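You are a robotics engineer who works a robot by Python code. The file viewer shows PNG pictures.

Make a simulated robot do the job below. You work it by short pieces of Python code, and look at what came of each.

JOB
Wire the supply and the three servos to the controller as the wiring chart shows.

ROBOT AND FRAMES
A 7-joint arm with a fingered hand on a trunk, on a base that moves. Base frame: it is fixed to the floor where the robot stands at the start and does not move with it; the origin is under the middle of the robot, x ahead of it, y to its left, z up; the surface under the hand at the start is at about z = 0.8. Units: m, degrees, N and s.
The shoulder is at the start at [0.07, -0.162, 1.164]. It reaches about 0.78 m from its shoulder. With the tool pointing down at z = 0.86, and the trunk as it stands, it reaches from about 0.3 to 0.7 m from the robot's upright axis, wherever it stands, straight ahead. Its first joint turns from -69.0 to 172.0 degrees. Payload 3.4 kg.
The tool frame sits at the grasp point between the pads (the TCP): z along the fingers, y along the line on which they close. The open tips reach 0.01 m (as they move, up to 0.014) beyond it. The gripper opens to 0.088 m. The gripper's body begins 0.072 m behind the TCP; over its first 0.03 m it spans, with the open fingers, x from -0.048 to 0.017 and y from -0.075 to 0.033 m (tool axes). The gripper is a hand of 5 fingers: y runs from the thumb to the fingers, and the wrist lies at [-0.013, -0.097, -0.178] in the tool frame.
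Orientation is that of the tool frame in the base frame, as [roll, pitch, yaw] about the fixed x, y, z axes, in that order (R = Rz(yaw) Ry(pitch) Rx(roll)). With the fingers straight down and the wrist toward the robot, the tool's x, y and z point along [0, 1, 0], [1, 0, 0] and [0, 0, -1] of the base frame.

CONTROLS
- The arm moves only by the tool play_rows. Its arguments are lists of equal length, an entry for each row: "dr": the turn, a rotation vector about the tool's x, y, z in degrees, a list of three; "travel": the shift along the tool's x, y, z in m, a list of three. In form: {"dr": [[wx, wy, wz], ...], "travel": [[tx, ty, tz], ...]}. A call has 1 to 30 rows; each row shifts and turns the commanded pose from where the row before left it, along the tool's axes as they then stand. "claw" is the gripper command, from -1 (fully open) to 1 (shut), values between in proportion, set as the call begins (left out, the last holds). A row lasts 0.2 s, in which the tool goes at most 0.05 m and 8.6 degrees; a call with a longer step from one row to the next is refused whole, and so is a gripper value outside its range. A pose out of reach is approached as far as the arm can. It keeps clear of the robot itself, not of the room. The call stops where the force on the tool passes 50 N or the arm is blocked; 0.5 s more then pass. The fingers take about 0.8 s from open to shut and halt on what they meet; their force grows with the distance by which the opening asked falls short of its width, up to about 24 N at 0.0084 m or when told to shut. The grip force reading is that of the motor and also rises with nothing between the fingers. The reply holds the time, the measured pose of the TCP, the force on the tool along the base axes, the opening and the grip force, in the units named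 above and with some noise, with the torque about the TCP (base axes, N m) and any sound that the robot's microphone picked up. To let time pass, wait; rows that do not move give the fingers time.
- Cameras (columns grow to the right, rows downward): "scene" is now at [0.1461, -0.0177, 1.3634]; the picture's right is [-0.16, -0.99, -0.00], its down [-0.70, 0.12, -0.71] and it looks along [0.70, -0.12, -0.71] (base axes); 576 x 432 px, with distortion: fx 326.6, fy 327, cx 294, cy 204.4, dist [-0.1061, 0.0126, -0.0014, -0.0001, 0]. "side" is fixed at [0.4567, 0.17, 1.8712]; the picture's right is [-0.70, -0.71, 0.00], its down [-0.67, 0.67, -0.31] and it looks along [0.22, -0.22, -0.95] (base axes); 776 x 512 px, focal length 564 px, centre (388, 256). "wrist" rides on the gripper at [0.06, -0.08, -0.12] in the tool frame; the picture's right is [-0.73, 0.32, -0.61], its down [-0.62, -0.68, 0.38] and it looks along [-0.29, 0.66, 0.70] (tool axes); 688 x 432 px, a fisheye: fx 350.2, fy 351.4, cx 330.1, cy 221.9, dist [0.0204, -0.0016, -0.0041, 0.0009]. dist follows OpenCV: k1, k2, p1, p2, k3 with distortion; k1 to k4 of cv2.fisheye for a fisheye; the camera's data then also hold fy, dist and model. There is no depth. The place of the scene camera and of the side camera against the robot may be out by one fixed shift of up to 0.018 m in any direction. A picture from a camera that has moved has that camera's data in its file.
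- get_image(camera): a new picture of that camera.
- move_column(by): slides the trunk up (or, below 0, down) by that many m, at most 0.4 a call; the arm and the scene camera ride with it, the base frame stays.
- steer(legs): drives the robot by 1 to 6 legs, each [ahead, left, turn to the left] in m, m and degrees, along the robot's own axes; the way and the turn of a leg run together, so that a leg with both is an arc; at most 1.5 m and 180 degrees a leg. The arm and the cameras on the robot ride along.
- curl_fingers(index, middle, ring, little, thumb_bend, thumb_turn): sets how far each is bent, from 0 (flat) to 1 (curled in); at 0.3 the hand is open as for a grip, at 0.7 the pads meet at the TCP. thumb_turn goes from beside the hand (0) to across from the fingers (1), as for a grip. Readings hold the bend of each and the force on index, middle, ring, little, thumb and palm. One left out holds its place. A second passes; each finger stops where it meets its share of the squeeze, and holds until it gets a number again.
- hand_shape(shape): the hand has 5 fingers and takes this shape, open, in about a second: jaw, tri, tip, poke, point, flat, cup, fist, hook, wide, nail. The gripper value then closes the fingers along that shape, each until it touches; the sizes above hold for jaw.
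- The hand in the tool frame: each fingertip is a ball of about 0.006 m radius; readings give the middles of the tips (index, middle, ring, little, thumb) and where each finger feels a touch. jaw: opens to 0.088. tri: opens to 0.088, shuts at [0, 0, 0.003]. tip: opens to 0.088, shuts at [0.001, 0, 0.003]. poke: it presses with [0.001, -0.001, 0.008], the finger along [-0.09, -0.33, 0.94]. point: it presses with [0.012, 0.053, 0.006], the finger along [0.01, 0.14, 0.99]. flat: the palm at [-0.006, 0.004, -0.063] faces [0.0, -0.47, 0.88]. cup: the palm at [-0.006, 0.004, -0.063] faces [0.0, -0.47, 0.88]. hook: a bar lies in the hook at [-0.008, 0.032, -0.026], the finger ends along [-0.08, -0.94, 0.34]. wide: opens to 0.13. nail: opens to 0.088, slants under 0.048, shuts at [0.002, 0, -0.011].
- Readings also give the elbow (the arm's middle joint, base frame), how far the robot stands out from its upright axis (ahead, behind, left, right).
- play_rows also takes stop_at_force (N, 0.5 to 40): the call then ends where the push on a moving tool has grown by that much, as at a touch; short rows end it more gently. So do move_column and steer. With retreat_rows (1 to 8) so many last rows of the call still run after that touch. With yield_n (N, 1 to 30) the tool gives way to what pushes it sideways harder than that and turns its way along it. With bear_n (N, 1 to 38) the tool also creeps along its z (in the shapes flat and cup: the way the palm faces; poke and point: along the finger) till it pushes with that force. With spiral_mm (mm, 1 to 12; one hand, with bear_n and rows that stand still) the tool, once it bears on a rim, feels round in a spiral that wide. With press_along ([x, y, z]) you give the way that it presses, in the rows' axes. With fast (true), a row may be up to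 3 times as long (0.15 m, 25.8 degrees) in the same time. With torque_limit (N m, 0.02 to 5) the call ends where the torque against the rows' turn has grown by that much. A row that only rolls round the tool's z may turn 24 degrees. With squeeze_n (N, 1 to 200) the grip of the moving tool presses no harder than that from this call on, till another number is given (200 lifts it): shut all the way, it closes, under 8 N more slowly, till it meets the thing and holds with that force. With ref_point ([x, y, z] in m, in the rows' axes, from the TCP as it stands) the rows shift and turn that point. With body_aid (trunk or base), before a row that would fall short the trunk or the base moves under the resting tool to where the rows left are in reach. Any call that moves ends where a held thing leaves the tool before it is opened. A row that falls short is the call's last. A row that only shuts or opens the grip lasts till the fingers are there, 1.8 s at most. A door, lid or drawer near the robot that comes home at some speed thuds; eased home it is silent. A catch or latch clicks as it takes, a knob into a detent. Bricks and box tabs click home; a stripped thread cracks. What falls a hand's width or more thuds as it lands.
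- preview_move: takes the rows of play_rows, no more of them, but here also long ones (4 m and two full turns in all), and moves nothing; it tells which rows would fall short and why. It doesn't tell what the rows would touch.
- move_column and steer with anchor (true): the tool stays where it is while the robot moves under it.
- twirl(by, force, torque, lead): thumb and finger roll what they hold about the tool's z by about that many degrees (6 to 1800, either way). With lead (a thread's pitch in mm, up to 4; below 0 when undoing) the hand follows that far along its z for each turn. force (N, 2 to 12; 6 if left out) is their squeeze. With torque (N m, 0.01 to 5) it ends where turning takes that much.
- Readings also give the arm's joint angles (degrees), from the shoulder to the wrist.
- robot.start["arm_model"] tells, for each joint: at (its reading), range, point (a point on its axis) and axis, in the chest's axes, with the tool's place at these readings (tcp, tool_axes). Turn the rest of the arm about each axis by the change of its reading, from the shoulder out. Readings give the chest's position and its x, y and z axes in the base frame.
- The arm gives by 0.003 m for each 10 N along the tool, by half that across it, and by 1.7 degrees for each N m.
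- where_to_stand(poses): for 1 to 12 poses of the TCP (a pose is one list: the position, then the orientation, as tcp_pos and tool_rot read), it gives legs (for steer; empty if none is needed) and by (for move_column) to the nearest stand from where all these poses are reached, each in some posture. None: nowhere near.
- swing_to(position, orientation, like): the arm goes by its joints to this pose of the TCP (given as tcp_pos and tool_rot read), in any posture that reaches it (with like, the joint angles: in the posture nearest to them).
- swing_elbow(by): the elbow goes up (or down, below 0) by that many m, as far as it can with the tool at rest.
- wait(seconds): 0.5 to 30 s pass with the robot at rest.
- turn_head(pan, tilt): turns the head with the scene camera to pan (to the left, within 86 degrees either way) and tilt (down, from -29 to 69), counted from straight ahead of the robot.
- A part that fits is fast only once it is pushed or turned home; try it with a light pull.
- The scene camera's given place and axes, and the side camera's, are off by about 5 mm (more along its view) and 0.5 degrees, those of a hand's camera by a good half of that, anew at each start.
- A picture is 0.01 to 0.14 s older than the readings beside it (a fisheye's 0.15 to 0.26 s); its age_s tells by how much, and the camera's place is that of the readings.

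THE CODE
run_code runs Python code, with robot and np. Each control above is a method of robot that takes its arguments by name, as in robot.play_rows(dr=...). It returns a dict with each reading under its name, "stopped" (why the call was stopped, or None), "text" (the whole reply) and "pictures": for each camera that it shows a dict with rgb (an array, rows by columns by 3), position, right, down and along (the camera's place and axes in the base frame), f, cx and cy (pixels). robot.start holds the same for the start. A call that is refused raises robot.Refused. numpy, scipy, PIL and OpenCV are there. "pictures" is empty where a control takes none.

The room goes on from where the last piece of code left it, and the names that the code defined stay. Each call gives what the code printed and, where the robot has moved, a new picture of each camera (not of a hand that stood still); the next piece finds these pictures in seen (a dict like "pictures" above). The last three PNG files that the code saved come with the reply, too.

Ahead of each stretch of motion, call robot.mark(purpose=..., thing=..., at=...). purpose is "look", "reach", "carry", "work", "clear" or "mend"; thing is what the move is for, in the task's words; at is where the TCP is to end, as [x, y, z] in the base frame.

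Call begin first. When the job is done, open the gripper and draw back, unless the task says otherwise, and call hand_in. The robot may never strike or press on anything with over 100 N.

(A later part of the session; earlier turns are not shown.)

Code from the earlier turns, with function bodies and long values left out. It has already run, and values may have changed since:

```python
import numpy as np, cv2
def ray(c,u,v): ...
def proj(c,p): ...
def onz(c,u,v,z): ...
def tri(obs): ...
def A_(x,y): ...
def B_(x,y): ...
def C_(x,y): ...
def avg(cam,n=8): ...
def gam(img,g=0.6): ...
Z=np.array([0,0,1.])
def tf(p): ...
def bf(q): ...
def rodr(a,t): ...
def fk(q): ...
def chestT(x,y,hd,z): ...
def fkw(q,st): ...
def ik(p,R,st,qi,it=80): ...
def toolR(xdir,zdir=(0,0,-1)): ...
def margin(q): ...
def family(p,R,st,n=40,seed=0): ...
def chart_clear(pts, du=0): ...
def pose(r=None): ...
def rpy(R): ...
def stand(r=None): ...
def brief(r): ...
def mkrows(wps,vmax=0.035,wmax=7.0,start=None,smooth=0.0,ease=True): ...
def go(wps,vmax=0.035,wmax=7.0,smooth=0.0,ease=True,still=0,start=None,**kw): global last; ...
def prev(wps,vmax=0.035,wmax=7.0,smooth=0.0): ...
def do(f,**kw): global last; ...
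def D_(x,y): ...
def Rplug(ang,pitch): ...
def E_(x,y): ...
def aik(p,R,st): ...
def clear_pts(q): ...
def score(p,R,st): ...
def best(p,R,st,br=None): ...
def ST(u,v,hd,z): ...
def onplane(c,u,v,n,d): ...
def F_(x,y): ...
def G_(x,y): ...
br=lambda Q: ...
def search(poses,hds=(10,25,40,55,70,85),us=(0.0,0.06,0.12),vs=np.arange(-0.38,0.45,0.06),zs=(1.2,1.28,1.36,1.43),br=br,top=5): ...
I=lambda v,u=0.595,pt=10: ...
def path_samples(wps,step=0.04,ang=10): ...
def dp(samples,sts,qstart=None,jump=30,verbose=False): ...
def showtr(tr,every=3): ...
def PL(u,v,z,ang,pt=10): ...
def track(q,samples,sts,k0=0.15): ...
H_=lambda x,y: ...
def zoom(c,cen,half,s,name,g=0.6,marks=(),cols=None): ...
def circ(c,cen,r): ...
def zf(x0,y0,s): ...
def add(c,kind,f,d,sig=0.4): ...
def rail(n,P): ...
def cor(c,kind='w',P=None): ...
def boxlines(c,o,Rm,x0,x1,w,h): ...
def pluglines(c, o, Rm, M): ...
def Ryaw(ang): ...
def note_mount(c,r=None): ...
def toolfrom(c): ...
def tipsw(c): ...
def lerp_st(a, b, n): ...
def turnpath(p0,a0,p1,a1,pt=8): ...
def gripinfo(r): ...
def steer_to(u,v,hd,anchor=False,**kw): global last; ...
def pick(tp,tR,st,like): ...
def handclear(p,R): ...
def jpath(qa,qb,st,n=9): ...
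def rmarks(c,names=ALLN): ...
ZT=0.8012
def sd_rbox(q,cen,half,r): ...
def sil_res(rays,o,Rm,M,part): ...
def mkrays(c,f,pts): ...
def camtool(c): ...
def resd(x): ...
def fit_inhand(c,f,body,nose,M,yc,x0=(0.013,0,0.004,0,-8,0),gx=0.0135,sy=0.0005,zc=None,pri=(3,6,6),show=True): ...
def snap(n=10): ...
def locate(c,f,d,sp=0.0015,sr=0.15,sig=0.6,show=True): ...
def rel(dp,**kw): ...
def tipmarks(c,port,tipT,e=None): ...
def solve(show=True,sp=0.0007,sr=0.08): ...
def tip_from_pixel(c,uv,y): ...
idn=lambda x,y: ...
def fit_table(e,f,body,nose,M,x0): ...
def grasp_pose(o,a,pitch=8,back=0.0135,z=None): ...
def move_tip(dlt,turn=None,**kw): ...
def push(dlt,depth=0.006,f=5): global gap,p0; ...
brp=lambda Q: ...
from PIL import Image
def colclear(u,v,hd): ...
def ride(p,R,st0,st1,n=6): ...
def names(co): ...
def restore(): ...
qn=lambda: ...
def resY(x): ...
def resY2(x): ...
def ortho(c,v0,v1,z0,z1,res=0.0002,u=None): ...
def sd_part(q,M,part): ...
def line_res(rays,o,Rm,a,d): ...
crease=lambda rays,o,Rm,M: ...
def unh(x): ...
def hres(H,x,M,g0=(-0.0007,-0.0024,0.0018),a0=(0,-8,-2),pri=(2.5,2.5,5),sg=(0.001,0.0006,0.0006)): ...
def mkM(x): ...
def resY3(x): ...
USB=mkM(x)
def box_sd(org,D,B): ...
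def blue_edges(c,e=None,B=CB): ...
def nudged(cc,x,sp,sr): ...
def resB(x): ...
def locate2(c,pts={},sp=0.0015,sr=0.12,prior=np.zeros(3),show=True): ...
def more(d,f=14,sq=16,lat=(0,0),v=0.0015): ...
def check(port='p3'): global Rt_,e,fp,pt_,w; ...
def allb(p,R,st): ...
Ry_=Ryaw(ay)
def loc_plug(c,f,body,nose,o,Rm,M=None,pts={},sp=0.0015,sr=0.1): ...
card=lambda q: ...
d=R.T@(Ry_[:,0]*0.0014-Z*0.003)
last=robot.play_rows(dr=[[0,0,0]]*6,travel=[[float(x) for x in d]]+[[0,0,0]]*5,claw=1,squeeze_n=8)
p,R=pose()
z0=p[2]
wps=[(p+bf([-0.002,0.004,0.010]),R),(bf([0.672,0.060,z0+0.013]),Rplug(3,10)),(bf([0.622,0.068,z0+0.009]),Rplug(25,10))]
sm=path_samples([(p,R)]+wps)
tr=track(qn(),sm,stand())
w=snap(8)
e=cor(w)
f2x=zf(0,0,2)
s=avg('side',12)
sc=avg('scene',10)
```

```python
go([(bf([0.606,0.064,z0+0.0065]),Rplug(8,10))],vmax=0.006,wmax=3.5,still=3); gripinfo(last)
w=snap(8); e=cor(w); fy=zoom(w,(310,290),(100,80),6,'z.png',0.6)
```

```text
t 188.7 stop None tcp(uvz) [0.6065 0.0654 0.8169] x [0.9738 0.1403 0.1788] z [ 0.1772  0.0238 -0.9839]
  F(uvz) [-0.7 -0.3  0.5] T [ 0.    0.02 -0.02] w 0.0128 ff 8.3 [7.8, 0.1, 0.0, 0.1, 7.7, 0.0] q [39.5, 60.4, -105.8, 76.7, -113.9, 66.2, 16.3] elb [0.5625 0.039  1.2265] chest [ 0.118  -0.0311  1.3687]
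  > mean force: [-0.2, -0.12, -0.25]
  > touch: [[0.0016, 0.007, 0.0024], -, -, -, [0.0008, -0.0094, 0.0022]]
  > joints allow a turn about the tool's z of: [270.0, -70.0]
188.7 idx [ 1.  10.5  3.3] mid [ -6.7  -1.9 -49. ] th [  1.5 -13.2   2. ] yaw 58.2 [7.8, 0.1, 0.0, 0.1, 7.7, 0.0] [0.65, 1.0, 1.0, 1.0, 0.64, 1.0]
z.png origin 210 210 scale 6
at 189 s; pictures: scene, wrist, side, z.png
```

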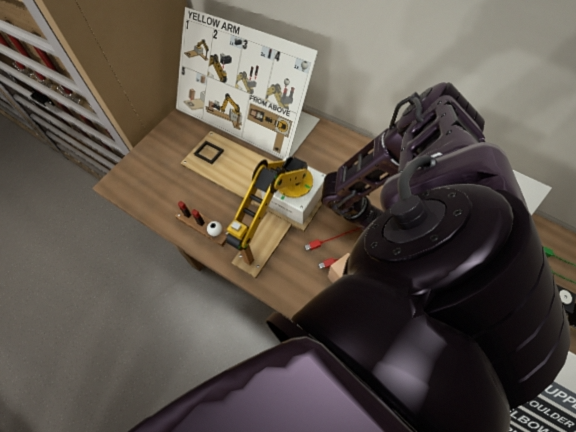

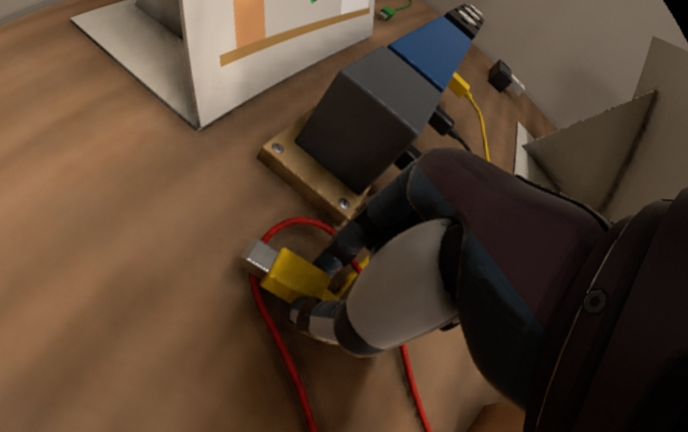

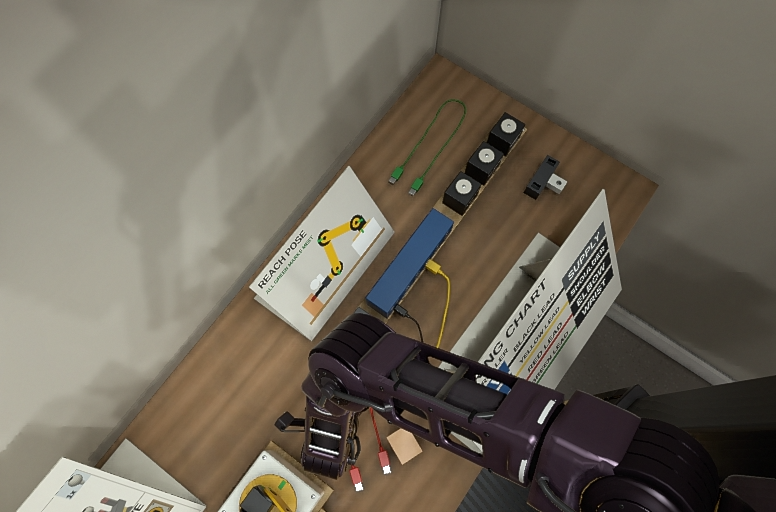

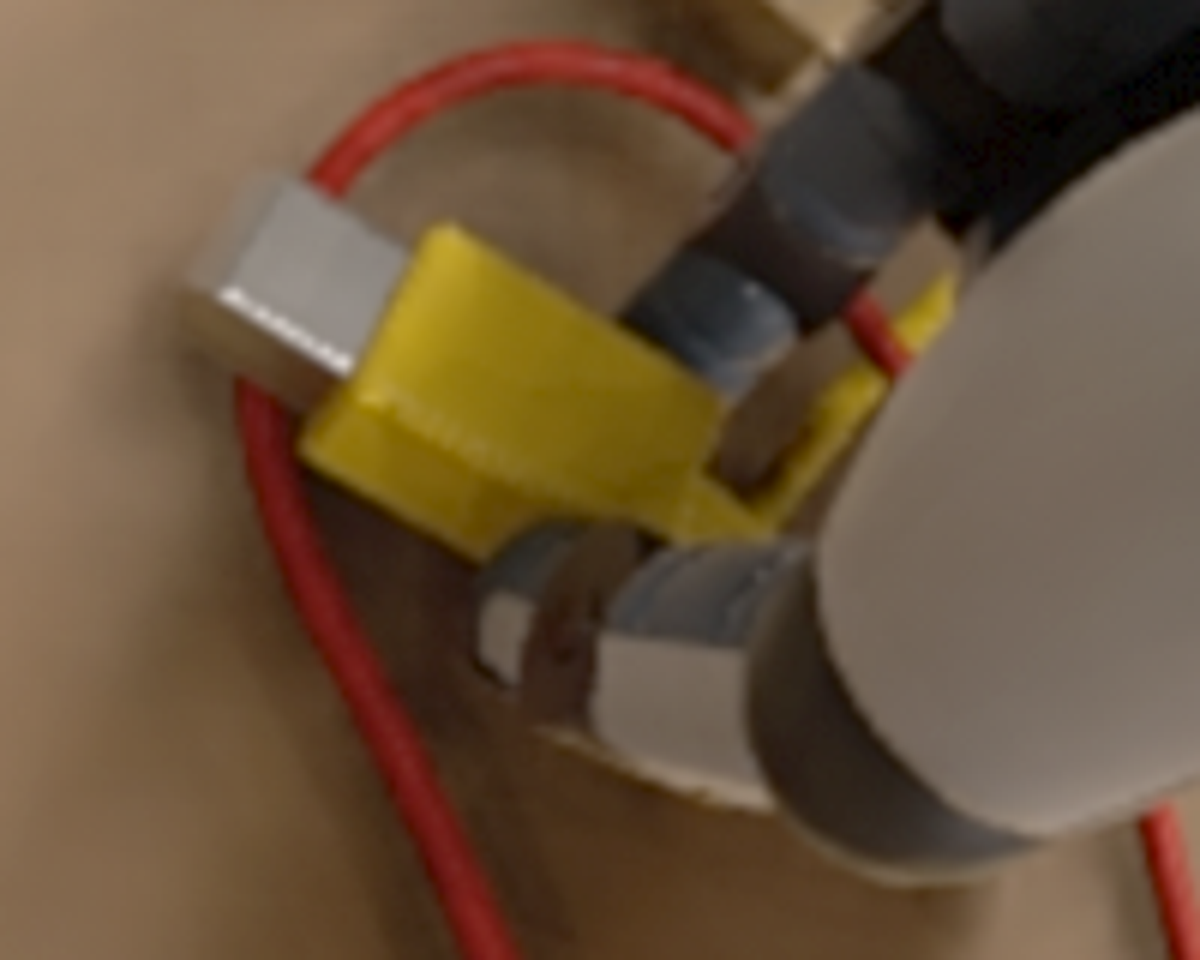

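```python
p,R=pose(); zt=z0+0.0003
wps=[(bf([0.606,0.064,zt]),Rplug(8,10)),(bf([0.652,0.064,zt]),Rplug(8,10)),(bf([0.636,0.062,zt]),Rplug(10,10))]
go(wps,vmax=0.008,wmax=3,still=3); gripinfo(last)
w=snap(8); e=cor(w); fy=zoom(w,(310,290),(100,80),6,'z.png',0.6)
```

```text
t 191.4 stop None tcp(uvz) [0.6361 0.0622 0.8127] x [0.9692 0.1726 0.1754] z [ 0.1726  0.0308 -0.9845]
  F(uvz) [-0.5  0.4 -0.1] T [-0.01  0.01  0.01] w 0.0128 ff 8.0 [7.8, 0.1, 0.0, 0.0, 7.7, 0.1] q [39.8, 59.6, -107.7, 69.6, -111.6, 62.2, 9.4] elb [0.5611 0.0423 1.2276] chest [ 0.1183 -0.0297  1.3701]
  > mean force: [-0.11, 0.21, -0.39]
  > touch: [[0.0009, 0.0068, 0.0034], -, -, -, [0.0009, -0.0087, 0.0018]]
  > joints allow a turn about the tool's z of: [360.0, -70.0]
191.4 idx [ 1.  10.5  3.3] mid [ -6.7  -1.9 -49. ] th [  1.5 -13.2   2. ] yaw 58.2 [7.8, 0.1, 0.0, 0.0, 7.7, 0.1] [0.65, 1.0, 1.0, 1.0, 0.64, 1.0]
z.png origin 210 210 scale 6
at 191 s; pictures: scene, wrist, side, z.png
```

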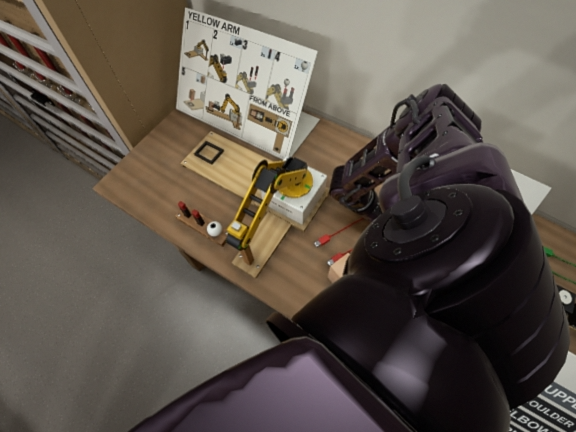

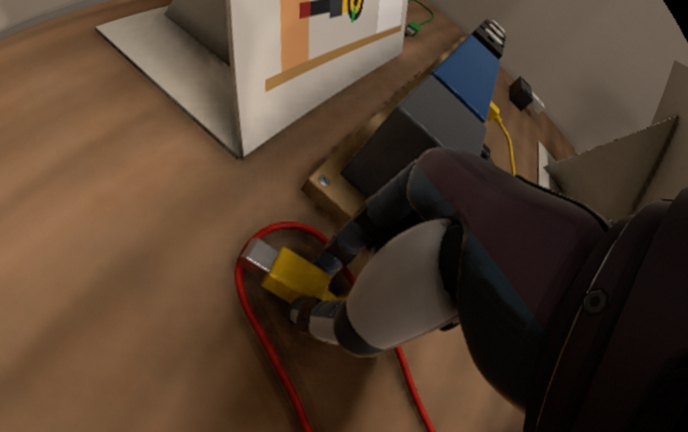

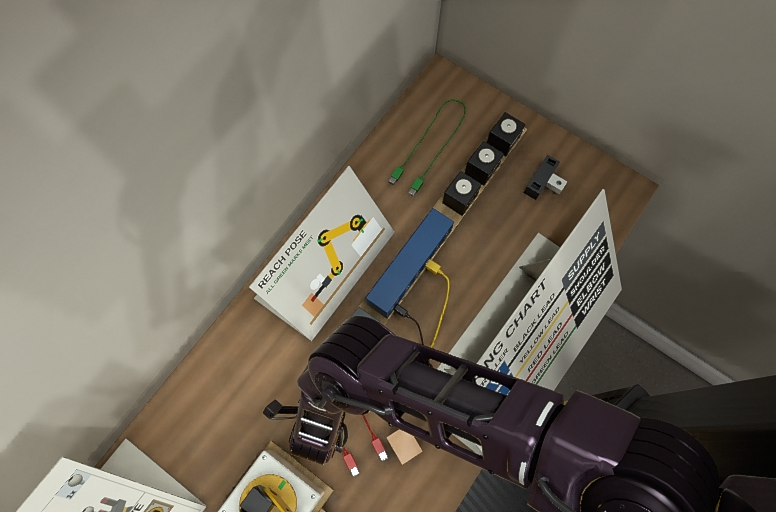

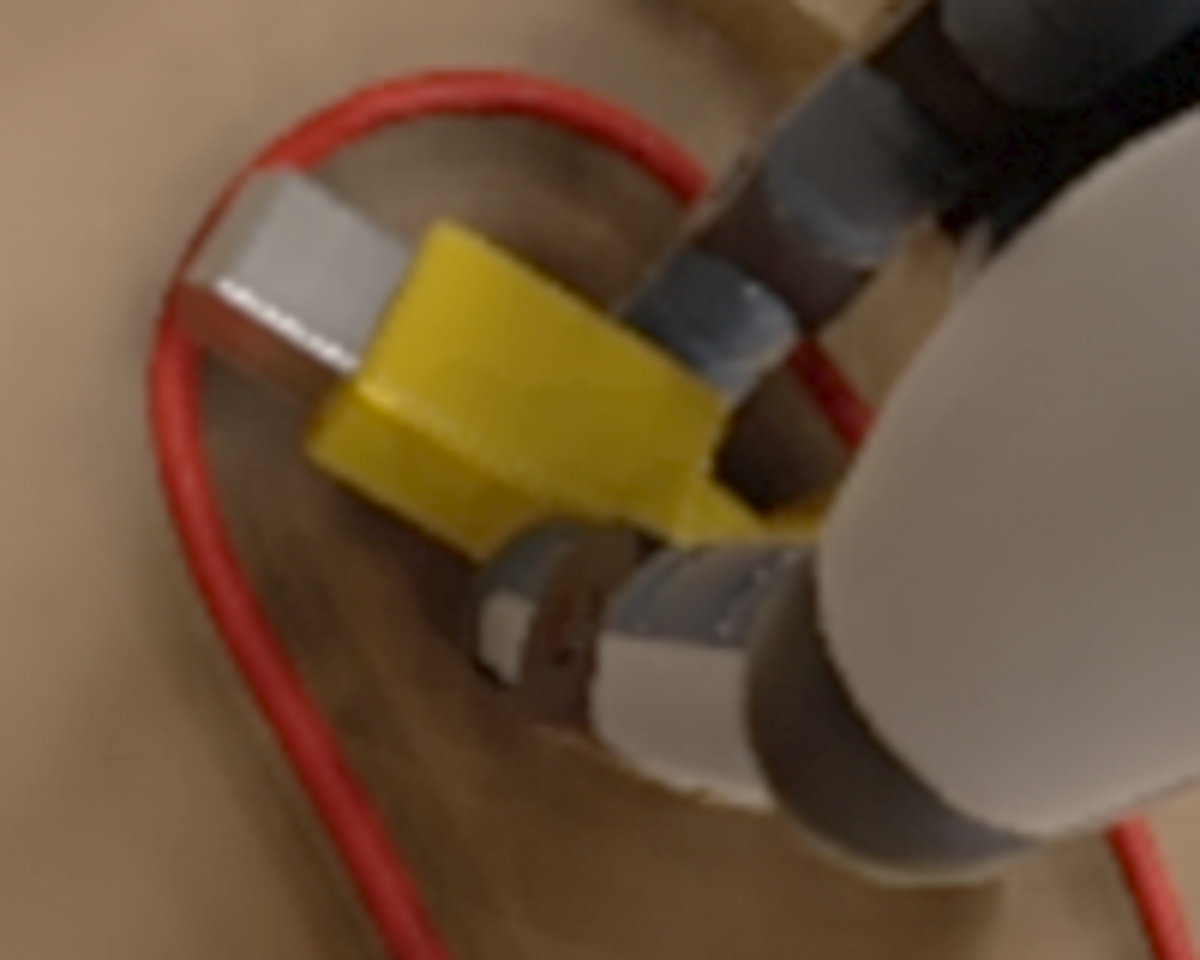

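```python
restore()
s=avg('side',12); cs=cor(s,'s'); fs=zoom(s,(370,450),(45,40),12,'zs.png',0.7)
pY,RY_=pose(); print('y2 pinch',tf(pY))
```

```text
zs.png origin 325 410 scale 12
y2 pinch [0.6361 0.0622 0.8127]
at 191 s; pictures: zs.png
```

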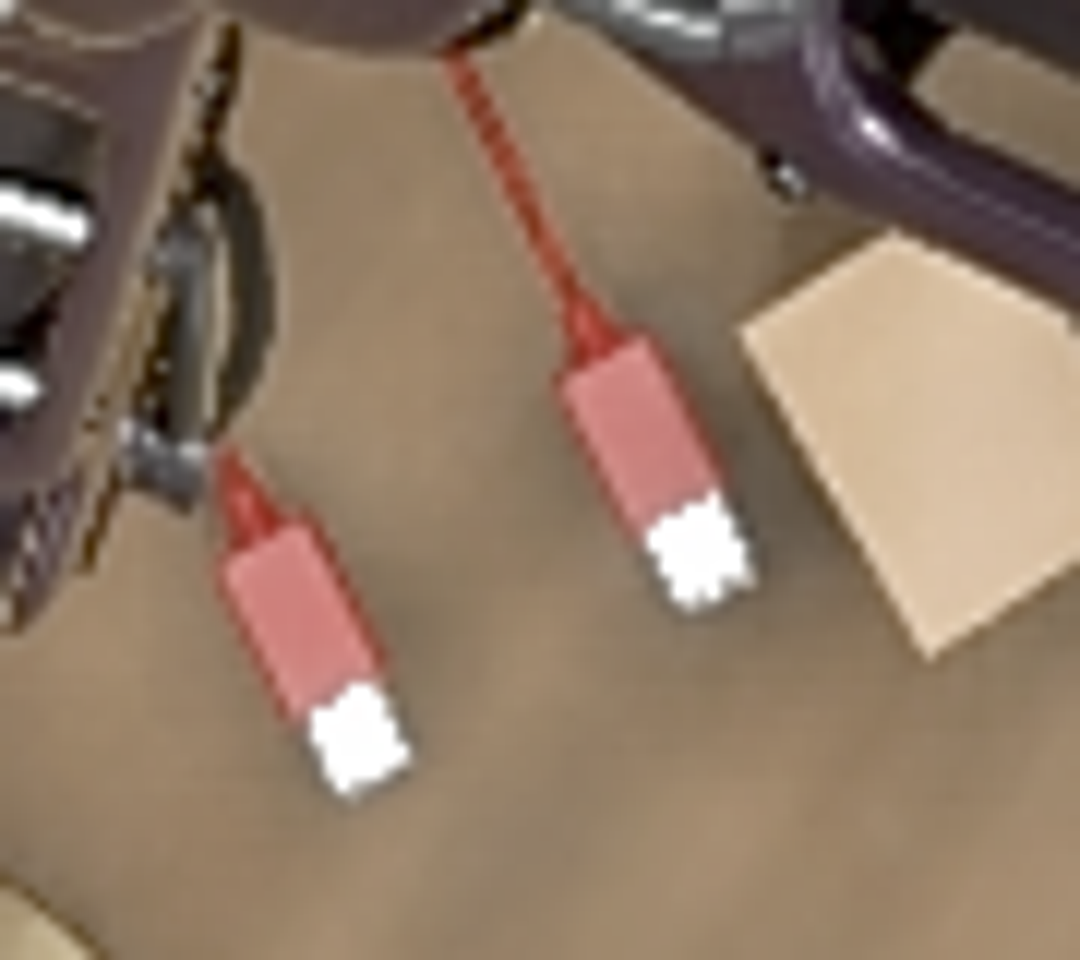

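```python
wps=[(bf([0.655,0.065,zt]),Rplug(12,10)),(bf([0.694,0.078,zt]),Rplug(22,10))]
sm=path_samples([pose()]+wps); showtr(track(qn(),sm,stand()),2)
robot.mark(purpose='mend',thing='yellow lead, second plug: slide the red loop out with it',at=[float(x) for x in bf([0.68,0.072,zt])])
go(wps,vmax=0.005,wmax=3,stop_at_force=2.5)
if not last['stopped']: go([(bf([0.680,0.072,zt]),Rplug(24,10))],vmax=0.007,still=3)
gripinfo(last)
w=snap(8); e=cor(w); fy=zoom(w,(310,290),(100,80),6,'z.png',0.6)
s=avg('side',12); cs=cor(s,'s'); fs=zoom(s,(355,430),(50,45),11,'zs.png',0.7)
```

```text
0 [  40.   59. -108.   69. -112.   62.    9.] 0.1 19 [0.56 0.04 1.23]
    2 [  40.   58. -108.   61. -112.   59.   -2.] 0.099 22 [0.56 0.05 1.22]
    3 [  40.   57. -108.   57. -113.   56.   -7.] 0.098 25 [0.56 0.05 1.22]
t 194.6 stop None tcp(uvz) [0.6956 0.0768 0.8114] x [0.915  0.3641 0.1736] z [ 0.1594  0.0691 -0.9848]
  F(uvz) [ 0.2 -0.4 -0.2] T [ 0.02 -0.01  0.02] w 0.0129 ff 7.7 [8.0, 0.0, 0.1, 0.0, 7.7, 0.0] q [39.9, 58.2, -108.0, 58.0, -113.4, 56.1, -7.0] elb [0.5567 0.0497 1.2214] chest [ 0.1183 -0.0298  1.3701]
  > touch: [[0.0006, 0.0072, 0.0029], -, -, -, [0.0004, -0.0087, 0.0015]]
  > joints allow a turn about the tool's z of: [40.0, -50.0]
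t 196.1 stop None tcp(uvz) [0.6787 0.0735 0.8141] x [0.8983 0.4037 0.1736] z [ 0.1584  0.0712 -0.9848]
  F(uvz) [-0.1  0.5 -0.5] T [ 0.02 -0.01  0.  ] w 0.0129 ff 8.4 [7.7, 0.0, 0.0, 0.1, 7.7, 0.1] q [40.2, 59.8, -109.3, 64.7, -118.3, 57.1, -1.8] elb [0.5584 0.0408 1.229 ] chest [ 0.1184 -0.0298  1.3701]
  > mean force: [0.02, 0.29, -0.13]
  > touch: [[0.0008, 0.0071, 0.0031], -, -, -, [0.0012, -0.0087, 0.002]]
  > joints allow a turn about the tool's z of: [60.0, -50.0]
196.1 idx [ 1.  10.5  3.3] mid [ -6.7  -1.9 -49. ] th [  1.5 -13.2   2. ] yaw 58.2 [7.7, 0.0, 0.0, 0.1, 7.7, 0.1] [0.65, 1.0, 1.0, 1.0, 0.64, 1.0]
z.png origin 210 210 scale 6
zs.png origin 305 385 scale 11
at 196 s; pictures: scene, wrist, side, z.png, zs.png
```

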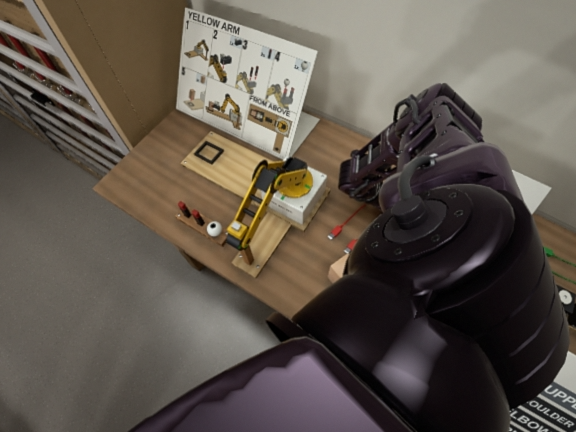

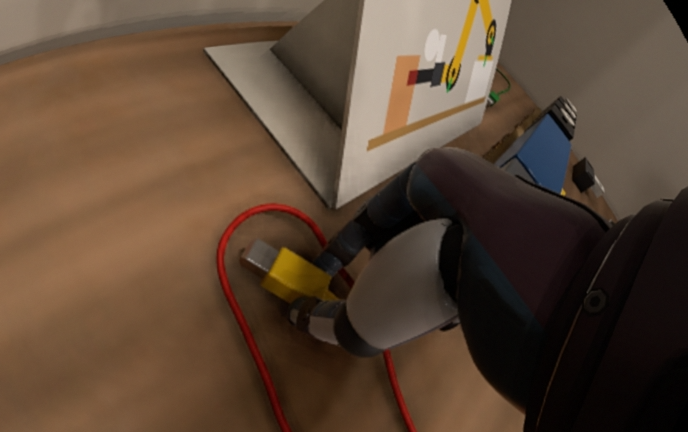

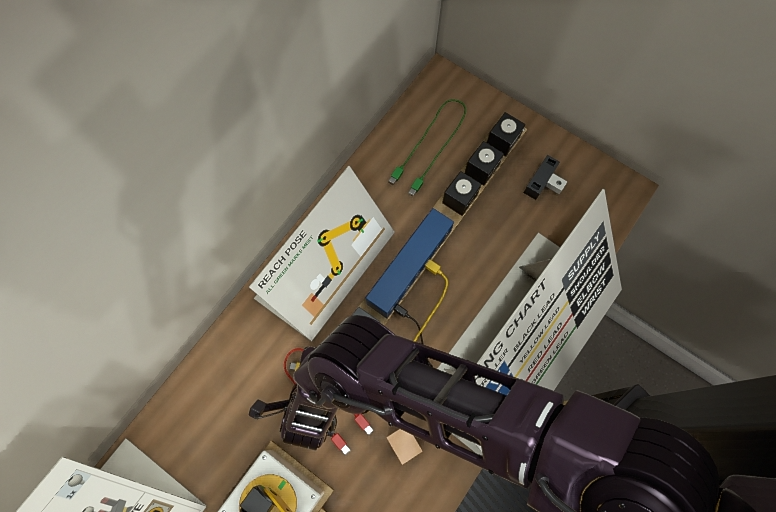

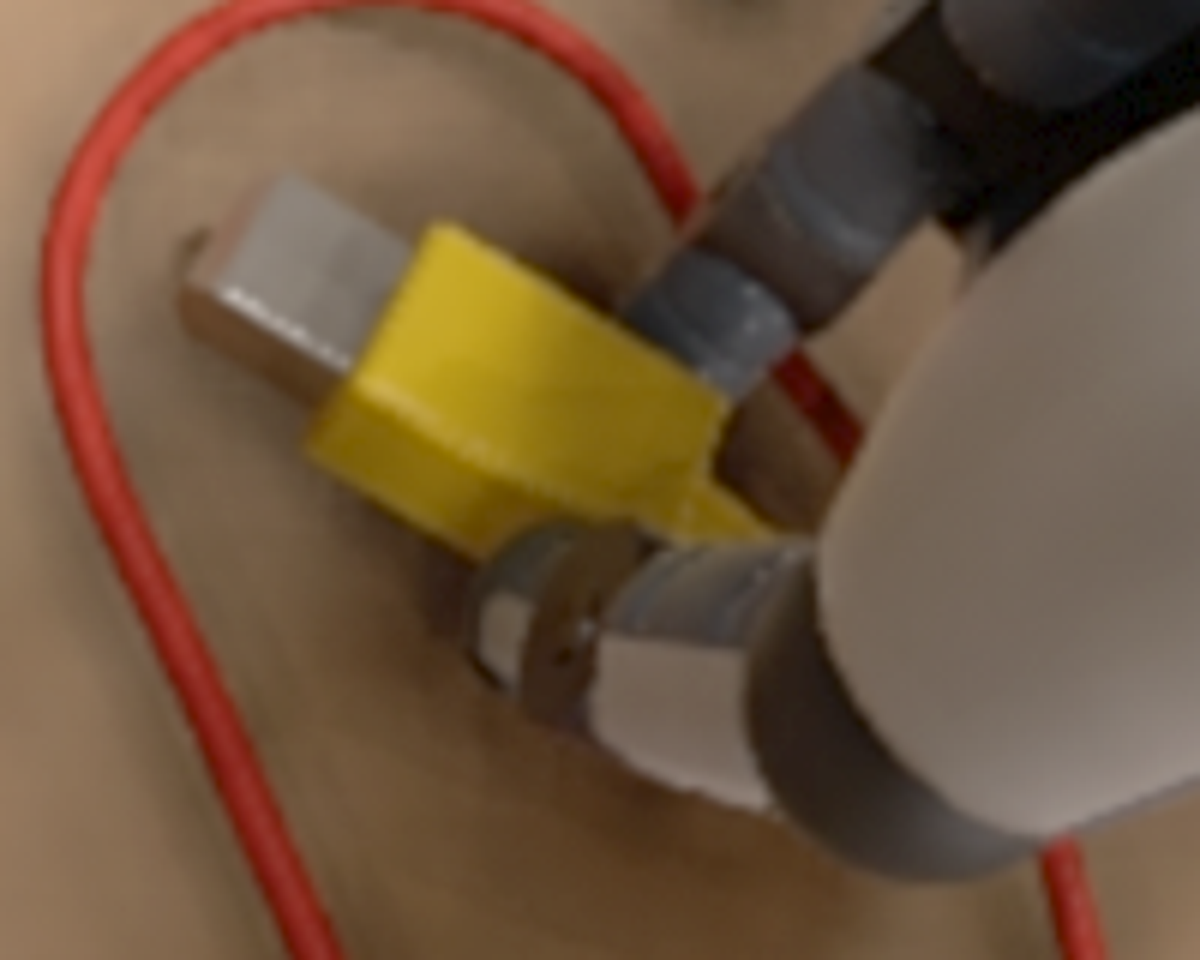

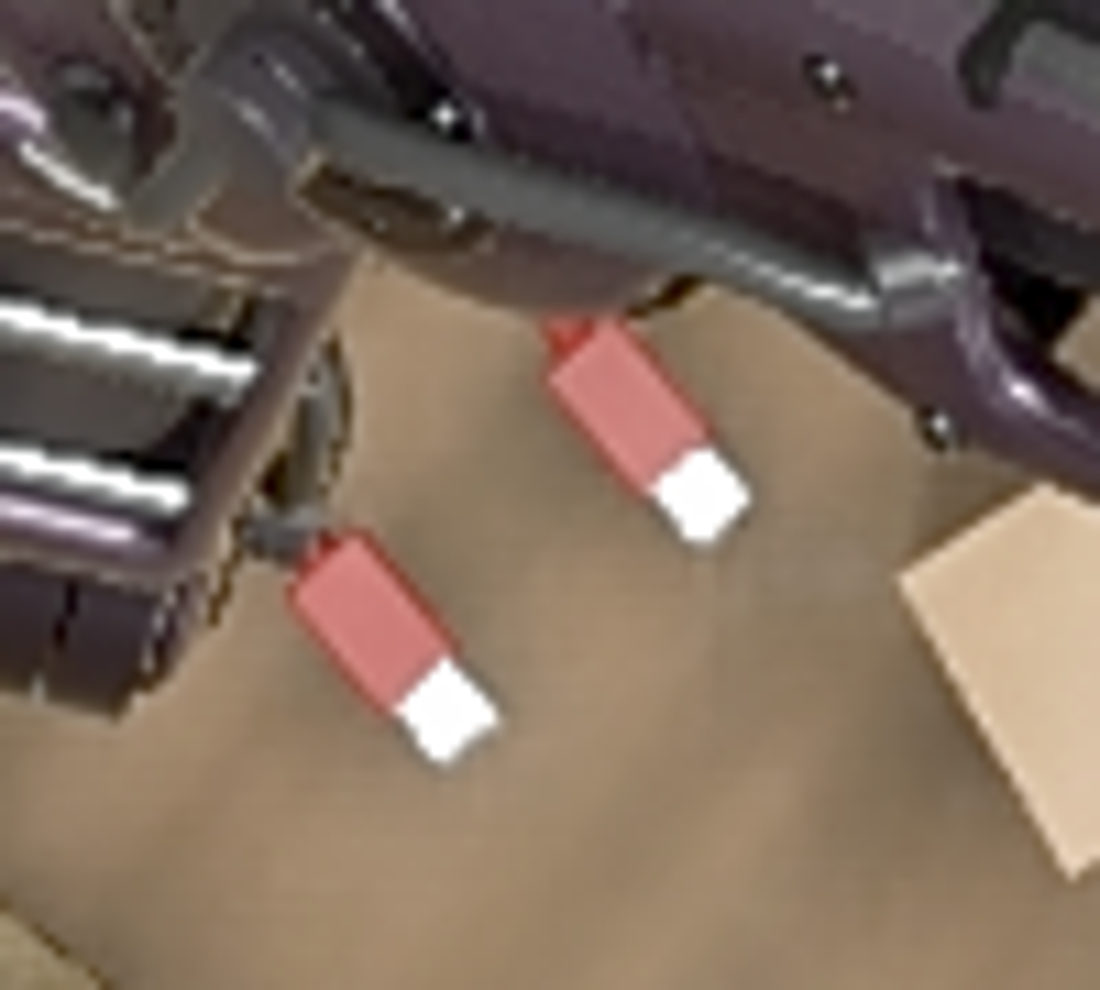

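```python
restore()
def plug_side(cs,f,rear,tip):
    a=onz(cs,*f(*rear),0.816); b=onz(cs,*f(*tip),0.8125); d=tf(b-a); ang=np.degrees(np.arctan2(d[1],d[0])); mid=(a+b)/2; mid[2]=ZT+USB['h']/2
    o=mid+Ryaw(ang)[:,0]*(USB['L']-(USB['L']+USB['nl']-0.002)/2); print('front',tf(o),'angle',round(ang,1),'len',np.linalg.norm(d[:2]).round(4)); return o,ang
or2,ar2=plug_side(cs,fs,(322,562),(470,742)); or1,ar1=plug_side(cs,fs,(578,350),(726,522))
g,Rg=grasp_pose(or2,ar2,8,0.0145,0.8083); a2=ar2-360
p,R=pose(); st=stand()
wps=[(p+Z*0.03,R),PL(0.655,0.085,0.875,0,8),PL(0.62,0.095,0.885,-50,8),PL(0.59,0.11,0.885,-100,8),PL(0.565,0.125,0.875,-150,8),(g+Z*0.04,Rplug(a2,8))]
sm=path_samples([(p,R)]+wps); tr=track(qn(),sm,st); showtr(tr,3); print([handclear(*s) for s in sm[::2]])
trg=track(tr[-1][0],[(g+Z*0.02,Rg),(g,Rg)],st); showtr(trg,1)
cw=[(g,Rg),PL(0.575,0.135,0.86,a2,8),PL(0.65,0.115,0.94,a2+10,8),PL(0.715,0.075,1.02,a2+20,8),PL(0.66,0.0,1.03,-150,8),PL(0.60,-0.08,0.98,-100,8),PL(0.57,-0.17,0.92,-50,8),PL(0.56,-0.27,0.87,-10,8),PL(0.565,-0.286,0.835,-4,8)]
sm=path_samples(cw); tr2=track(trg[-1][0],sm,st); showtr(tr2,2); print([handclear(*s) for s in sm[::2]])
```

```text
front [0.5407 0.1425 0.8086] angle 167.1 len 0.0367
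front [0.5271 0.0916 0.8086] angle 168.0 len 0.0361
    0 [  40.   59. -109.   64. -118.   57.   -2.] 0.106 24 [0.56 0.04 1.23]
    3 [  46.   66. -105.   73. -108.   69.    2.] 0.079 12 [0.58 0.03 1.26]
    6 [  47.   65. -101.   67.  -91.   75.   10.] 0.058 6 [0.58 0.04 1.26]
    9 [ 46.  64. -98.  60. -75.  77.  20.] 0.06 4 [0.58 0.04 1.26]
    12 [ 43.  65. -95.  56. -59.  75.  31.] 0.081 6 [0.58 0.04 1.26]
    15 [ 39.  68. -92.  57. -45.  68.  43.] 0.113 13 [0.58 0.02 1.26]
    18 [ 31.  73. -89.  65. -27.  53.  55.] 0.152 28 [ 0.58 -0.01  1.27]
    21 [ 20.  78. -85.  77.  -3.  31.  57.] 0.169 50 [ 0.59 -0.04  1.29]
    24 [ -1.  77. -65.  85.  36.  14.  36.] 0.17 59 [ 0.58 -0.06  1.28]
    26 [-33.  62. -16.  90.  61.  -5.   7.] 0.132 33 [ 0.54 -0.12  1.23]
[(0.005, 0.0), (0.043, 0.009), (0.066, 0.033), (0.069, 0.041), (0.062, 0.046), (0.06, 0.054), (0.064, 0.069), (0.076, 0.075), (0.076, 0.071), (0.064, 0.07), (0.061, 0.078), (0.061, 0.09), (0.052, 0.079), (0.042, 0.067)]
    0 [-26.  63. -27.  85.  64.  -0.   6.] 0.13 40 [ 0.54 -0.11  1.22]
    1 [-17.  63. -39.  79.  65.   5.   8.] 0.129 49 [ 0.54 -0.09  1.21]
    0 [-17.  63. -39.  79.  65.   5.   8.] 0.129 49 [ 0.54 -0.09  1.21]
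    2 [-29.  70. -28.  88.  69.   3.   7.] 0.154 37 [ 0.56 -0.1   1.26]
    4 [-11.  87. -56.  85.  43.  18.  43.] 0.181 55 [ 0.59 -0.07  1.33]
    6 [-10.  94. -59.  79.  26.  33.  59.] 0.18 48 [ 0.59 -0.06  1.37]
    8 [-12.  99. -59.  68.  20.  50.  64.] 0.126 31 [ 0.59 -0.06  1.39]
    10 [-11. 103. -69.  73.  23.  57.  46.] 0.14 24 [ 0.59 -0.06  1.41]
    12 [-12. 103. -73.  76.  16.  62.  32.] 0.151 19 [ 0.59 -0.06  1.41]
    14 [-14. 101. -71.  77.   2.  61.  22.] 0.163 20 [ 0.59 -0.06  1.4 ]
    16 [-16. 100. -69.  82. -12.  56.  14.] 0.188 25 [ 0.59 -0.06  1.39]
    18 [-18.  98. -68.  85. -26.  51.  10.] 0.19 30 [ 0.59 -0.06  1.38]
    20 [-21.  96. -67.  88. -42.  44.   8.] 0.195 37 [ 0.59 -0.06  1.37]
    22 [-24.  93. -66.  92. -63.  37.  13.] 0.192 42 [ 0.59 -0.07  1.36]
    24 [-27.  89. -69.  93. -87.  32.  20.] 0.159 39 [ 0.59 -0.08  1.34]
    26 [ -30.   83.  -72.   92. -117.   29.   34.] 0.128 36 [ 0.58 -0.1   1.31]
    28 [ -31.   72.  -73.   80. -137.   29.   38.] 0.11 27 [ 0.55 -0.12  1.26]
[(0.002, 0.05), (0.051, 0.067), (0.087, 0.079), (0.073, 0.11), (0.049, 0.153), (0.075, 0.146), (0.098, 0.139), (0.116, 0.119), (0.13, 0.099), (0.123, 0.079), (0.112, 0.06), (0.102, 0.046), (0.091, 0.032), (0.071, 0.02), (0.026, 0.02)]
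at 196 s; pictures: none, as the robot has not moved
```

```python
restore()
p,R=pose()
robot.mark(purpose='clear',thing='yellow lead, second plug',at=[float(x) for x in p+Z*0.03])
d=R.T@(-Z*0.0015)
last=robot.play_rows(dr=[[0,0,0]]*3,travel=[[float(x) for x in d],[0,0,0],[0,0,0]],claw=0.35); gripinfo(last)
p,R=pose()
wps=[(p+Z*0.03,R),PL(0.65,0.085,0.87,0,8),PL(0.615,0.10,0.875,-50,8),PL(0.59,0.115,0.875,-100,8),PL(0.57,0.13,0.865,-150,8),(g+Z*0.04,Rplug(a2,8))]
robot.mark(purpose='reach',thing='red lead, first plug',at=[float(x) for x in g])
go(wps,vmax=0.025,wmax=8,smooth=0.01)
do('hand_shape',shape='tri')
w=snap(10); WR0=w; e=cor(w)
fy=zoom(w,proj(e,or2-0.007*Ryaw(ar2)[:,0]),(70,55),9,'z.png',0.6,marks=pluglines(e,or2,Ryaw(ar2),USB))
```

```text
197.2 idx [-0.2 21.1  3.1] mid [ -7.   -3.3 -40.2] th [  0.3 -21.3   2.1] yaw 74.4 [0.0, 0.1, 0.1, 0.0, 0.0, 0.1] [0.56, 0.93, 0.96, 0.97, 0.56, 1.0]
t 203.8 stop None tcp(uvz) [0.5549 0.1387 0.8505] x [-0.9659  0.2194  0.1374] z [-0.1352  0.0253 -0.9905]
  F(uvz) [ 1.   0.7 -0.1] T [-0.04 -0.01  0.03] w 0.0314 ff 0.1 [0.0, 0.1, 0.0, 0.0, 0.0, 0.0] q [-32.8, 63.8, -18.8, 90.1, 45.4, -3.7, 23.9] elb [ 0.5388 -0.1228  1.2322] chest [ 0.1176 -0.0324  1.3705]
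  > joints allow a turn about the tool's z of: [120.0, 0.0]
t 204.7 stop None tcp(uvz) [0.5547 0.1389 0.8529] x [-0.9663  0.2178  0.1374] z [-0.1348  0.0268 -0.9905]
  F(uvz) [-0.1  1.4 -0.4] T [ 0.   -0.03  0.01] w 0.0792 ff 0.0 [0.0, 0.0, 0.0, 0.1, 0.0, 0.1] q [-32.9, 64.0, -18.7, 90.1, 45.4, -3.5, 24.0] elb [ 0.5389 -0.1165  1.2332] chest [ 0.1175 -0.0327  1.3705]
z.png origin 198 248 scale 9
at 206 s; pictures: scene, wrist, side, z.png
```

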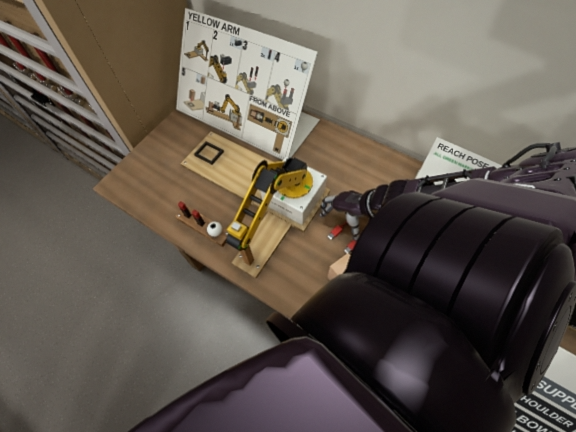

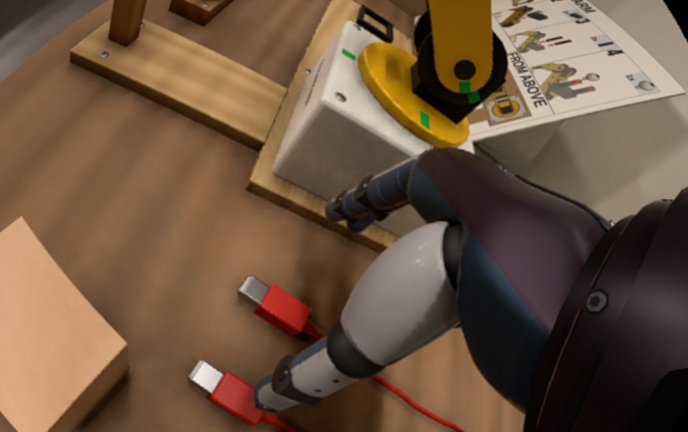

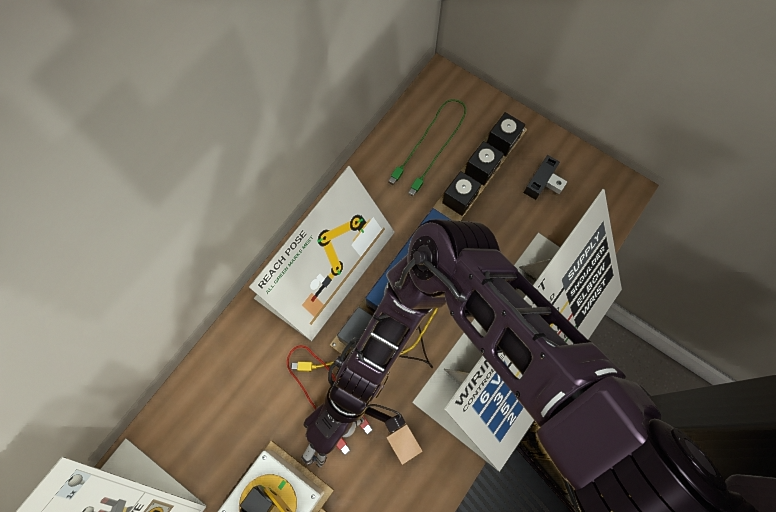

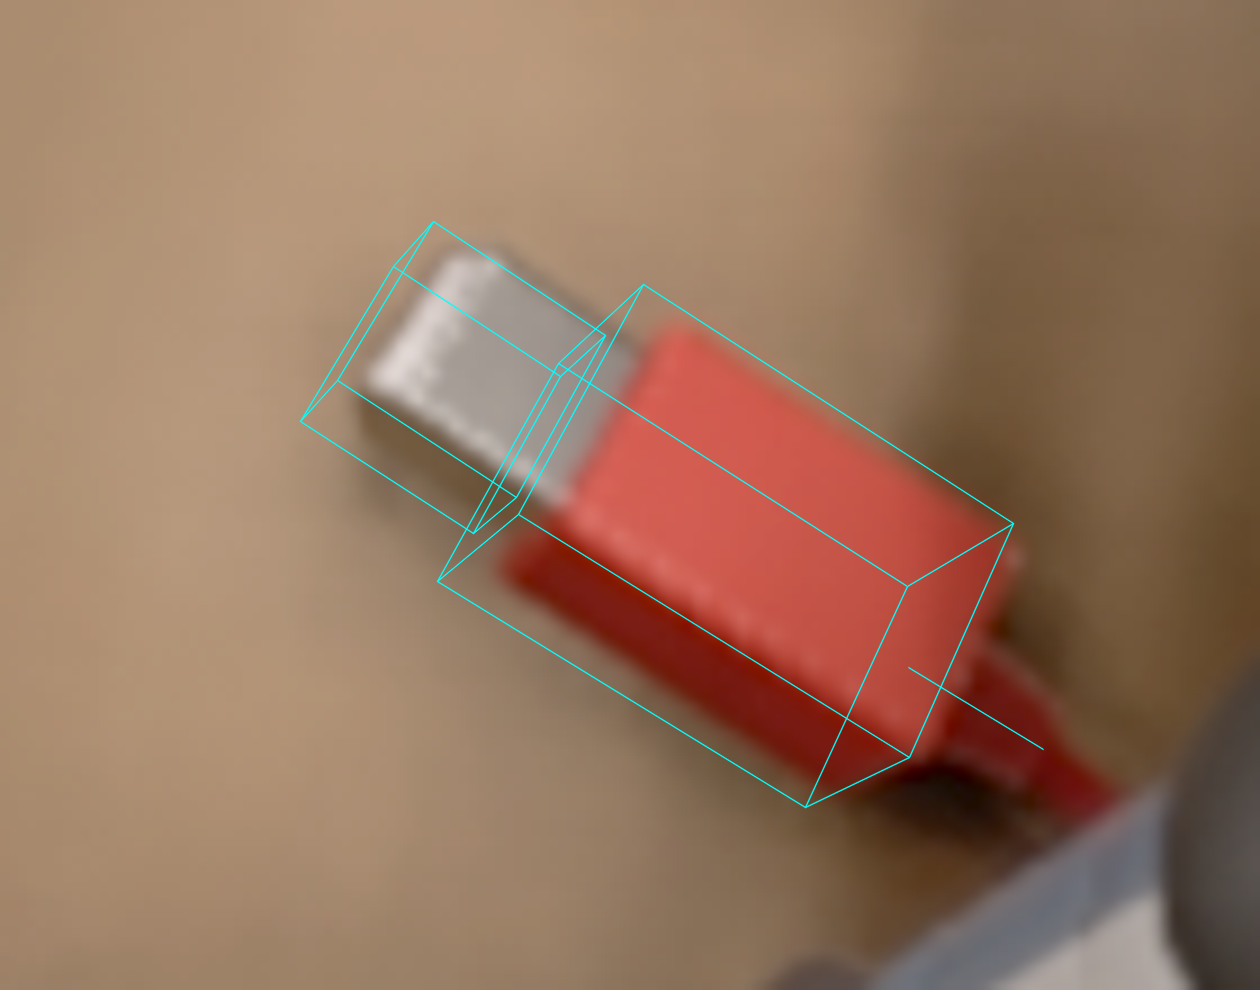

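```python
restore()
bR=[(720,338),(850,425),(990,520),(678,322),(1025,560),(1000,620),(540,605),(680,695),(800,778),(500,565),(890,780)]; nR=[(520,258),(610,322),(430,280),(385,345),(400,465),(470,515)]
or2,ar2=fit_table(e,fy,bR,nR,USB,(0.543,0.142,167))
g,Rg=grasp_pose(or2,ar2,8,0.015,0.8088); print(tf(g))
_=zoom(WR0,(268,303),(70,55),9,'z0.png',0.6,marks=pluglines(e,or2,Ryaw(ar2),USB))
go([(g+Z*0.02,Rg)],vmax=0.006,claw=0.25,squeeze_n=9,ease=False)
go([(g,Rg)],vmax=0.005,ease=False,stop_at_force=2.2,still=2); gripinfo(last)
w=snap(8); WR1=w; e=cor(w)
fy=zoom(w,(310,275),(70,60),8,'z.png',0.55,marks=pluglines(e,or2,Ryaw(ar2),USB))
```

```text
front centre, angle [543.14 142.98 166.06] rms 1.22
[0.5583 0.1402 0.8118]
z0.png origin 198 248 scale 9
t 209.1 stop None tcp(uvz) [0.5577 0.1408 0.8312] x [-0.96    0.2411  0.1426] z [-0.1383  0.0347 -0.9898]
  F(uvz) [-0.4  0.3 -1. ] T [-0.   -0.01  0.01] w 0.0358 ff 0.4 [0.0, 0.0, 0.0, 0.0, 0.0, 0.1] q [-26.5, 62.2, -25.6, 84.4, 46.2, -1.0, 23.9] elb [ 0.5379 -0.1084  1.2193] chest [ 0.1175 -0.0325  1.3705]
  > joints allow a turn about the tool's z of: [220.0, 0.0]
t 210.4 stop None tcp(uvz) [0.56   0.1409 0.8114] x [-0.9611  0.2396  0.1374] z [-0.1325  0.0366 -0.9905]
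  F(uvz) [ 0.4  0.2 -0.6] T [0.   0.02 0.01] w 0.0331 ff 0.1 [0.0, 0.1, 0.1, 0.0, 0.1, 0.0] q [-20.2, 60.9, -33.7, 78.5, 46.2, 2.8, 24.4] elb [ 0.5352 -0.0994  1.2105] chest [ 0.1175 -0.0325  1.3705]
  > mean force: [-0.04, -0.15, -0.29]
  > joints allow a turn about the tool's z of: [0.0, 0.0]
210.4 idx [ 6.5 22.3  3.9] mid [-7.3 22.   2.1] th [ -0.1 -23.    1.8] yaw 1.2 [0.0, 0.1, 0.1, 0.0, 0.1, 0.0] [0.55, 0.56, 0.95, 0.96, 0.54, 1.0]
z.png origin 240 215 scale 8
at 210 s; pictures: scene, wrist, side, z0.png, z.png
```

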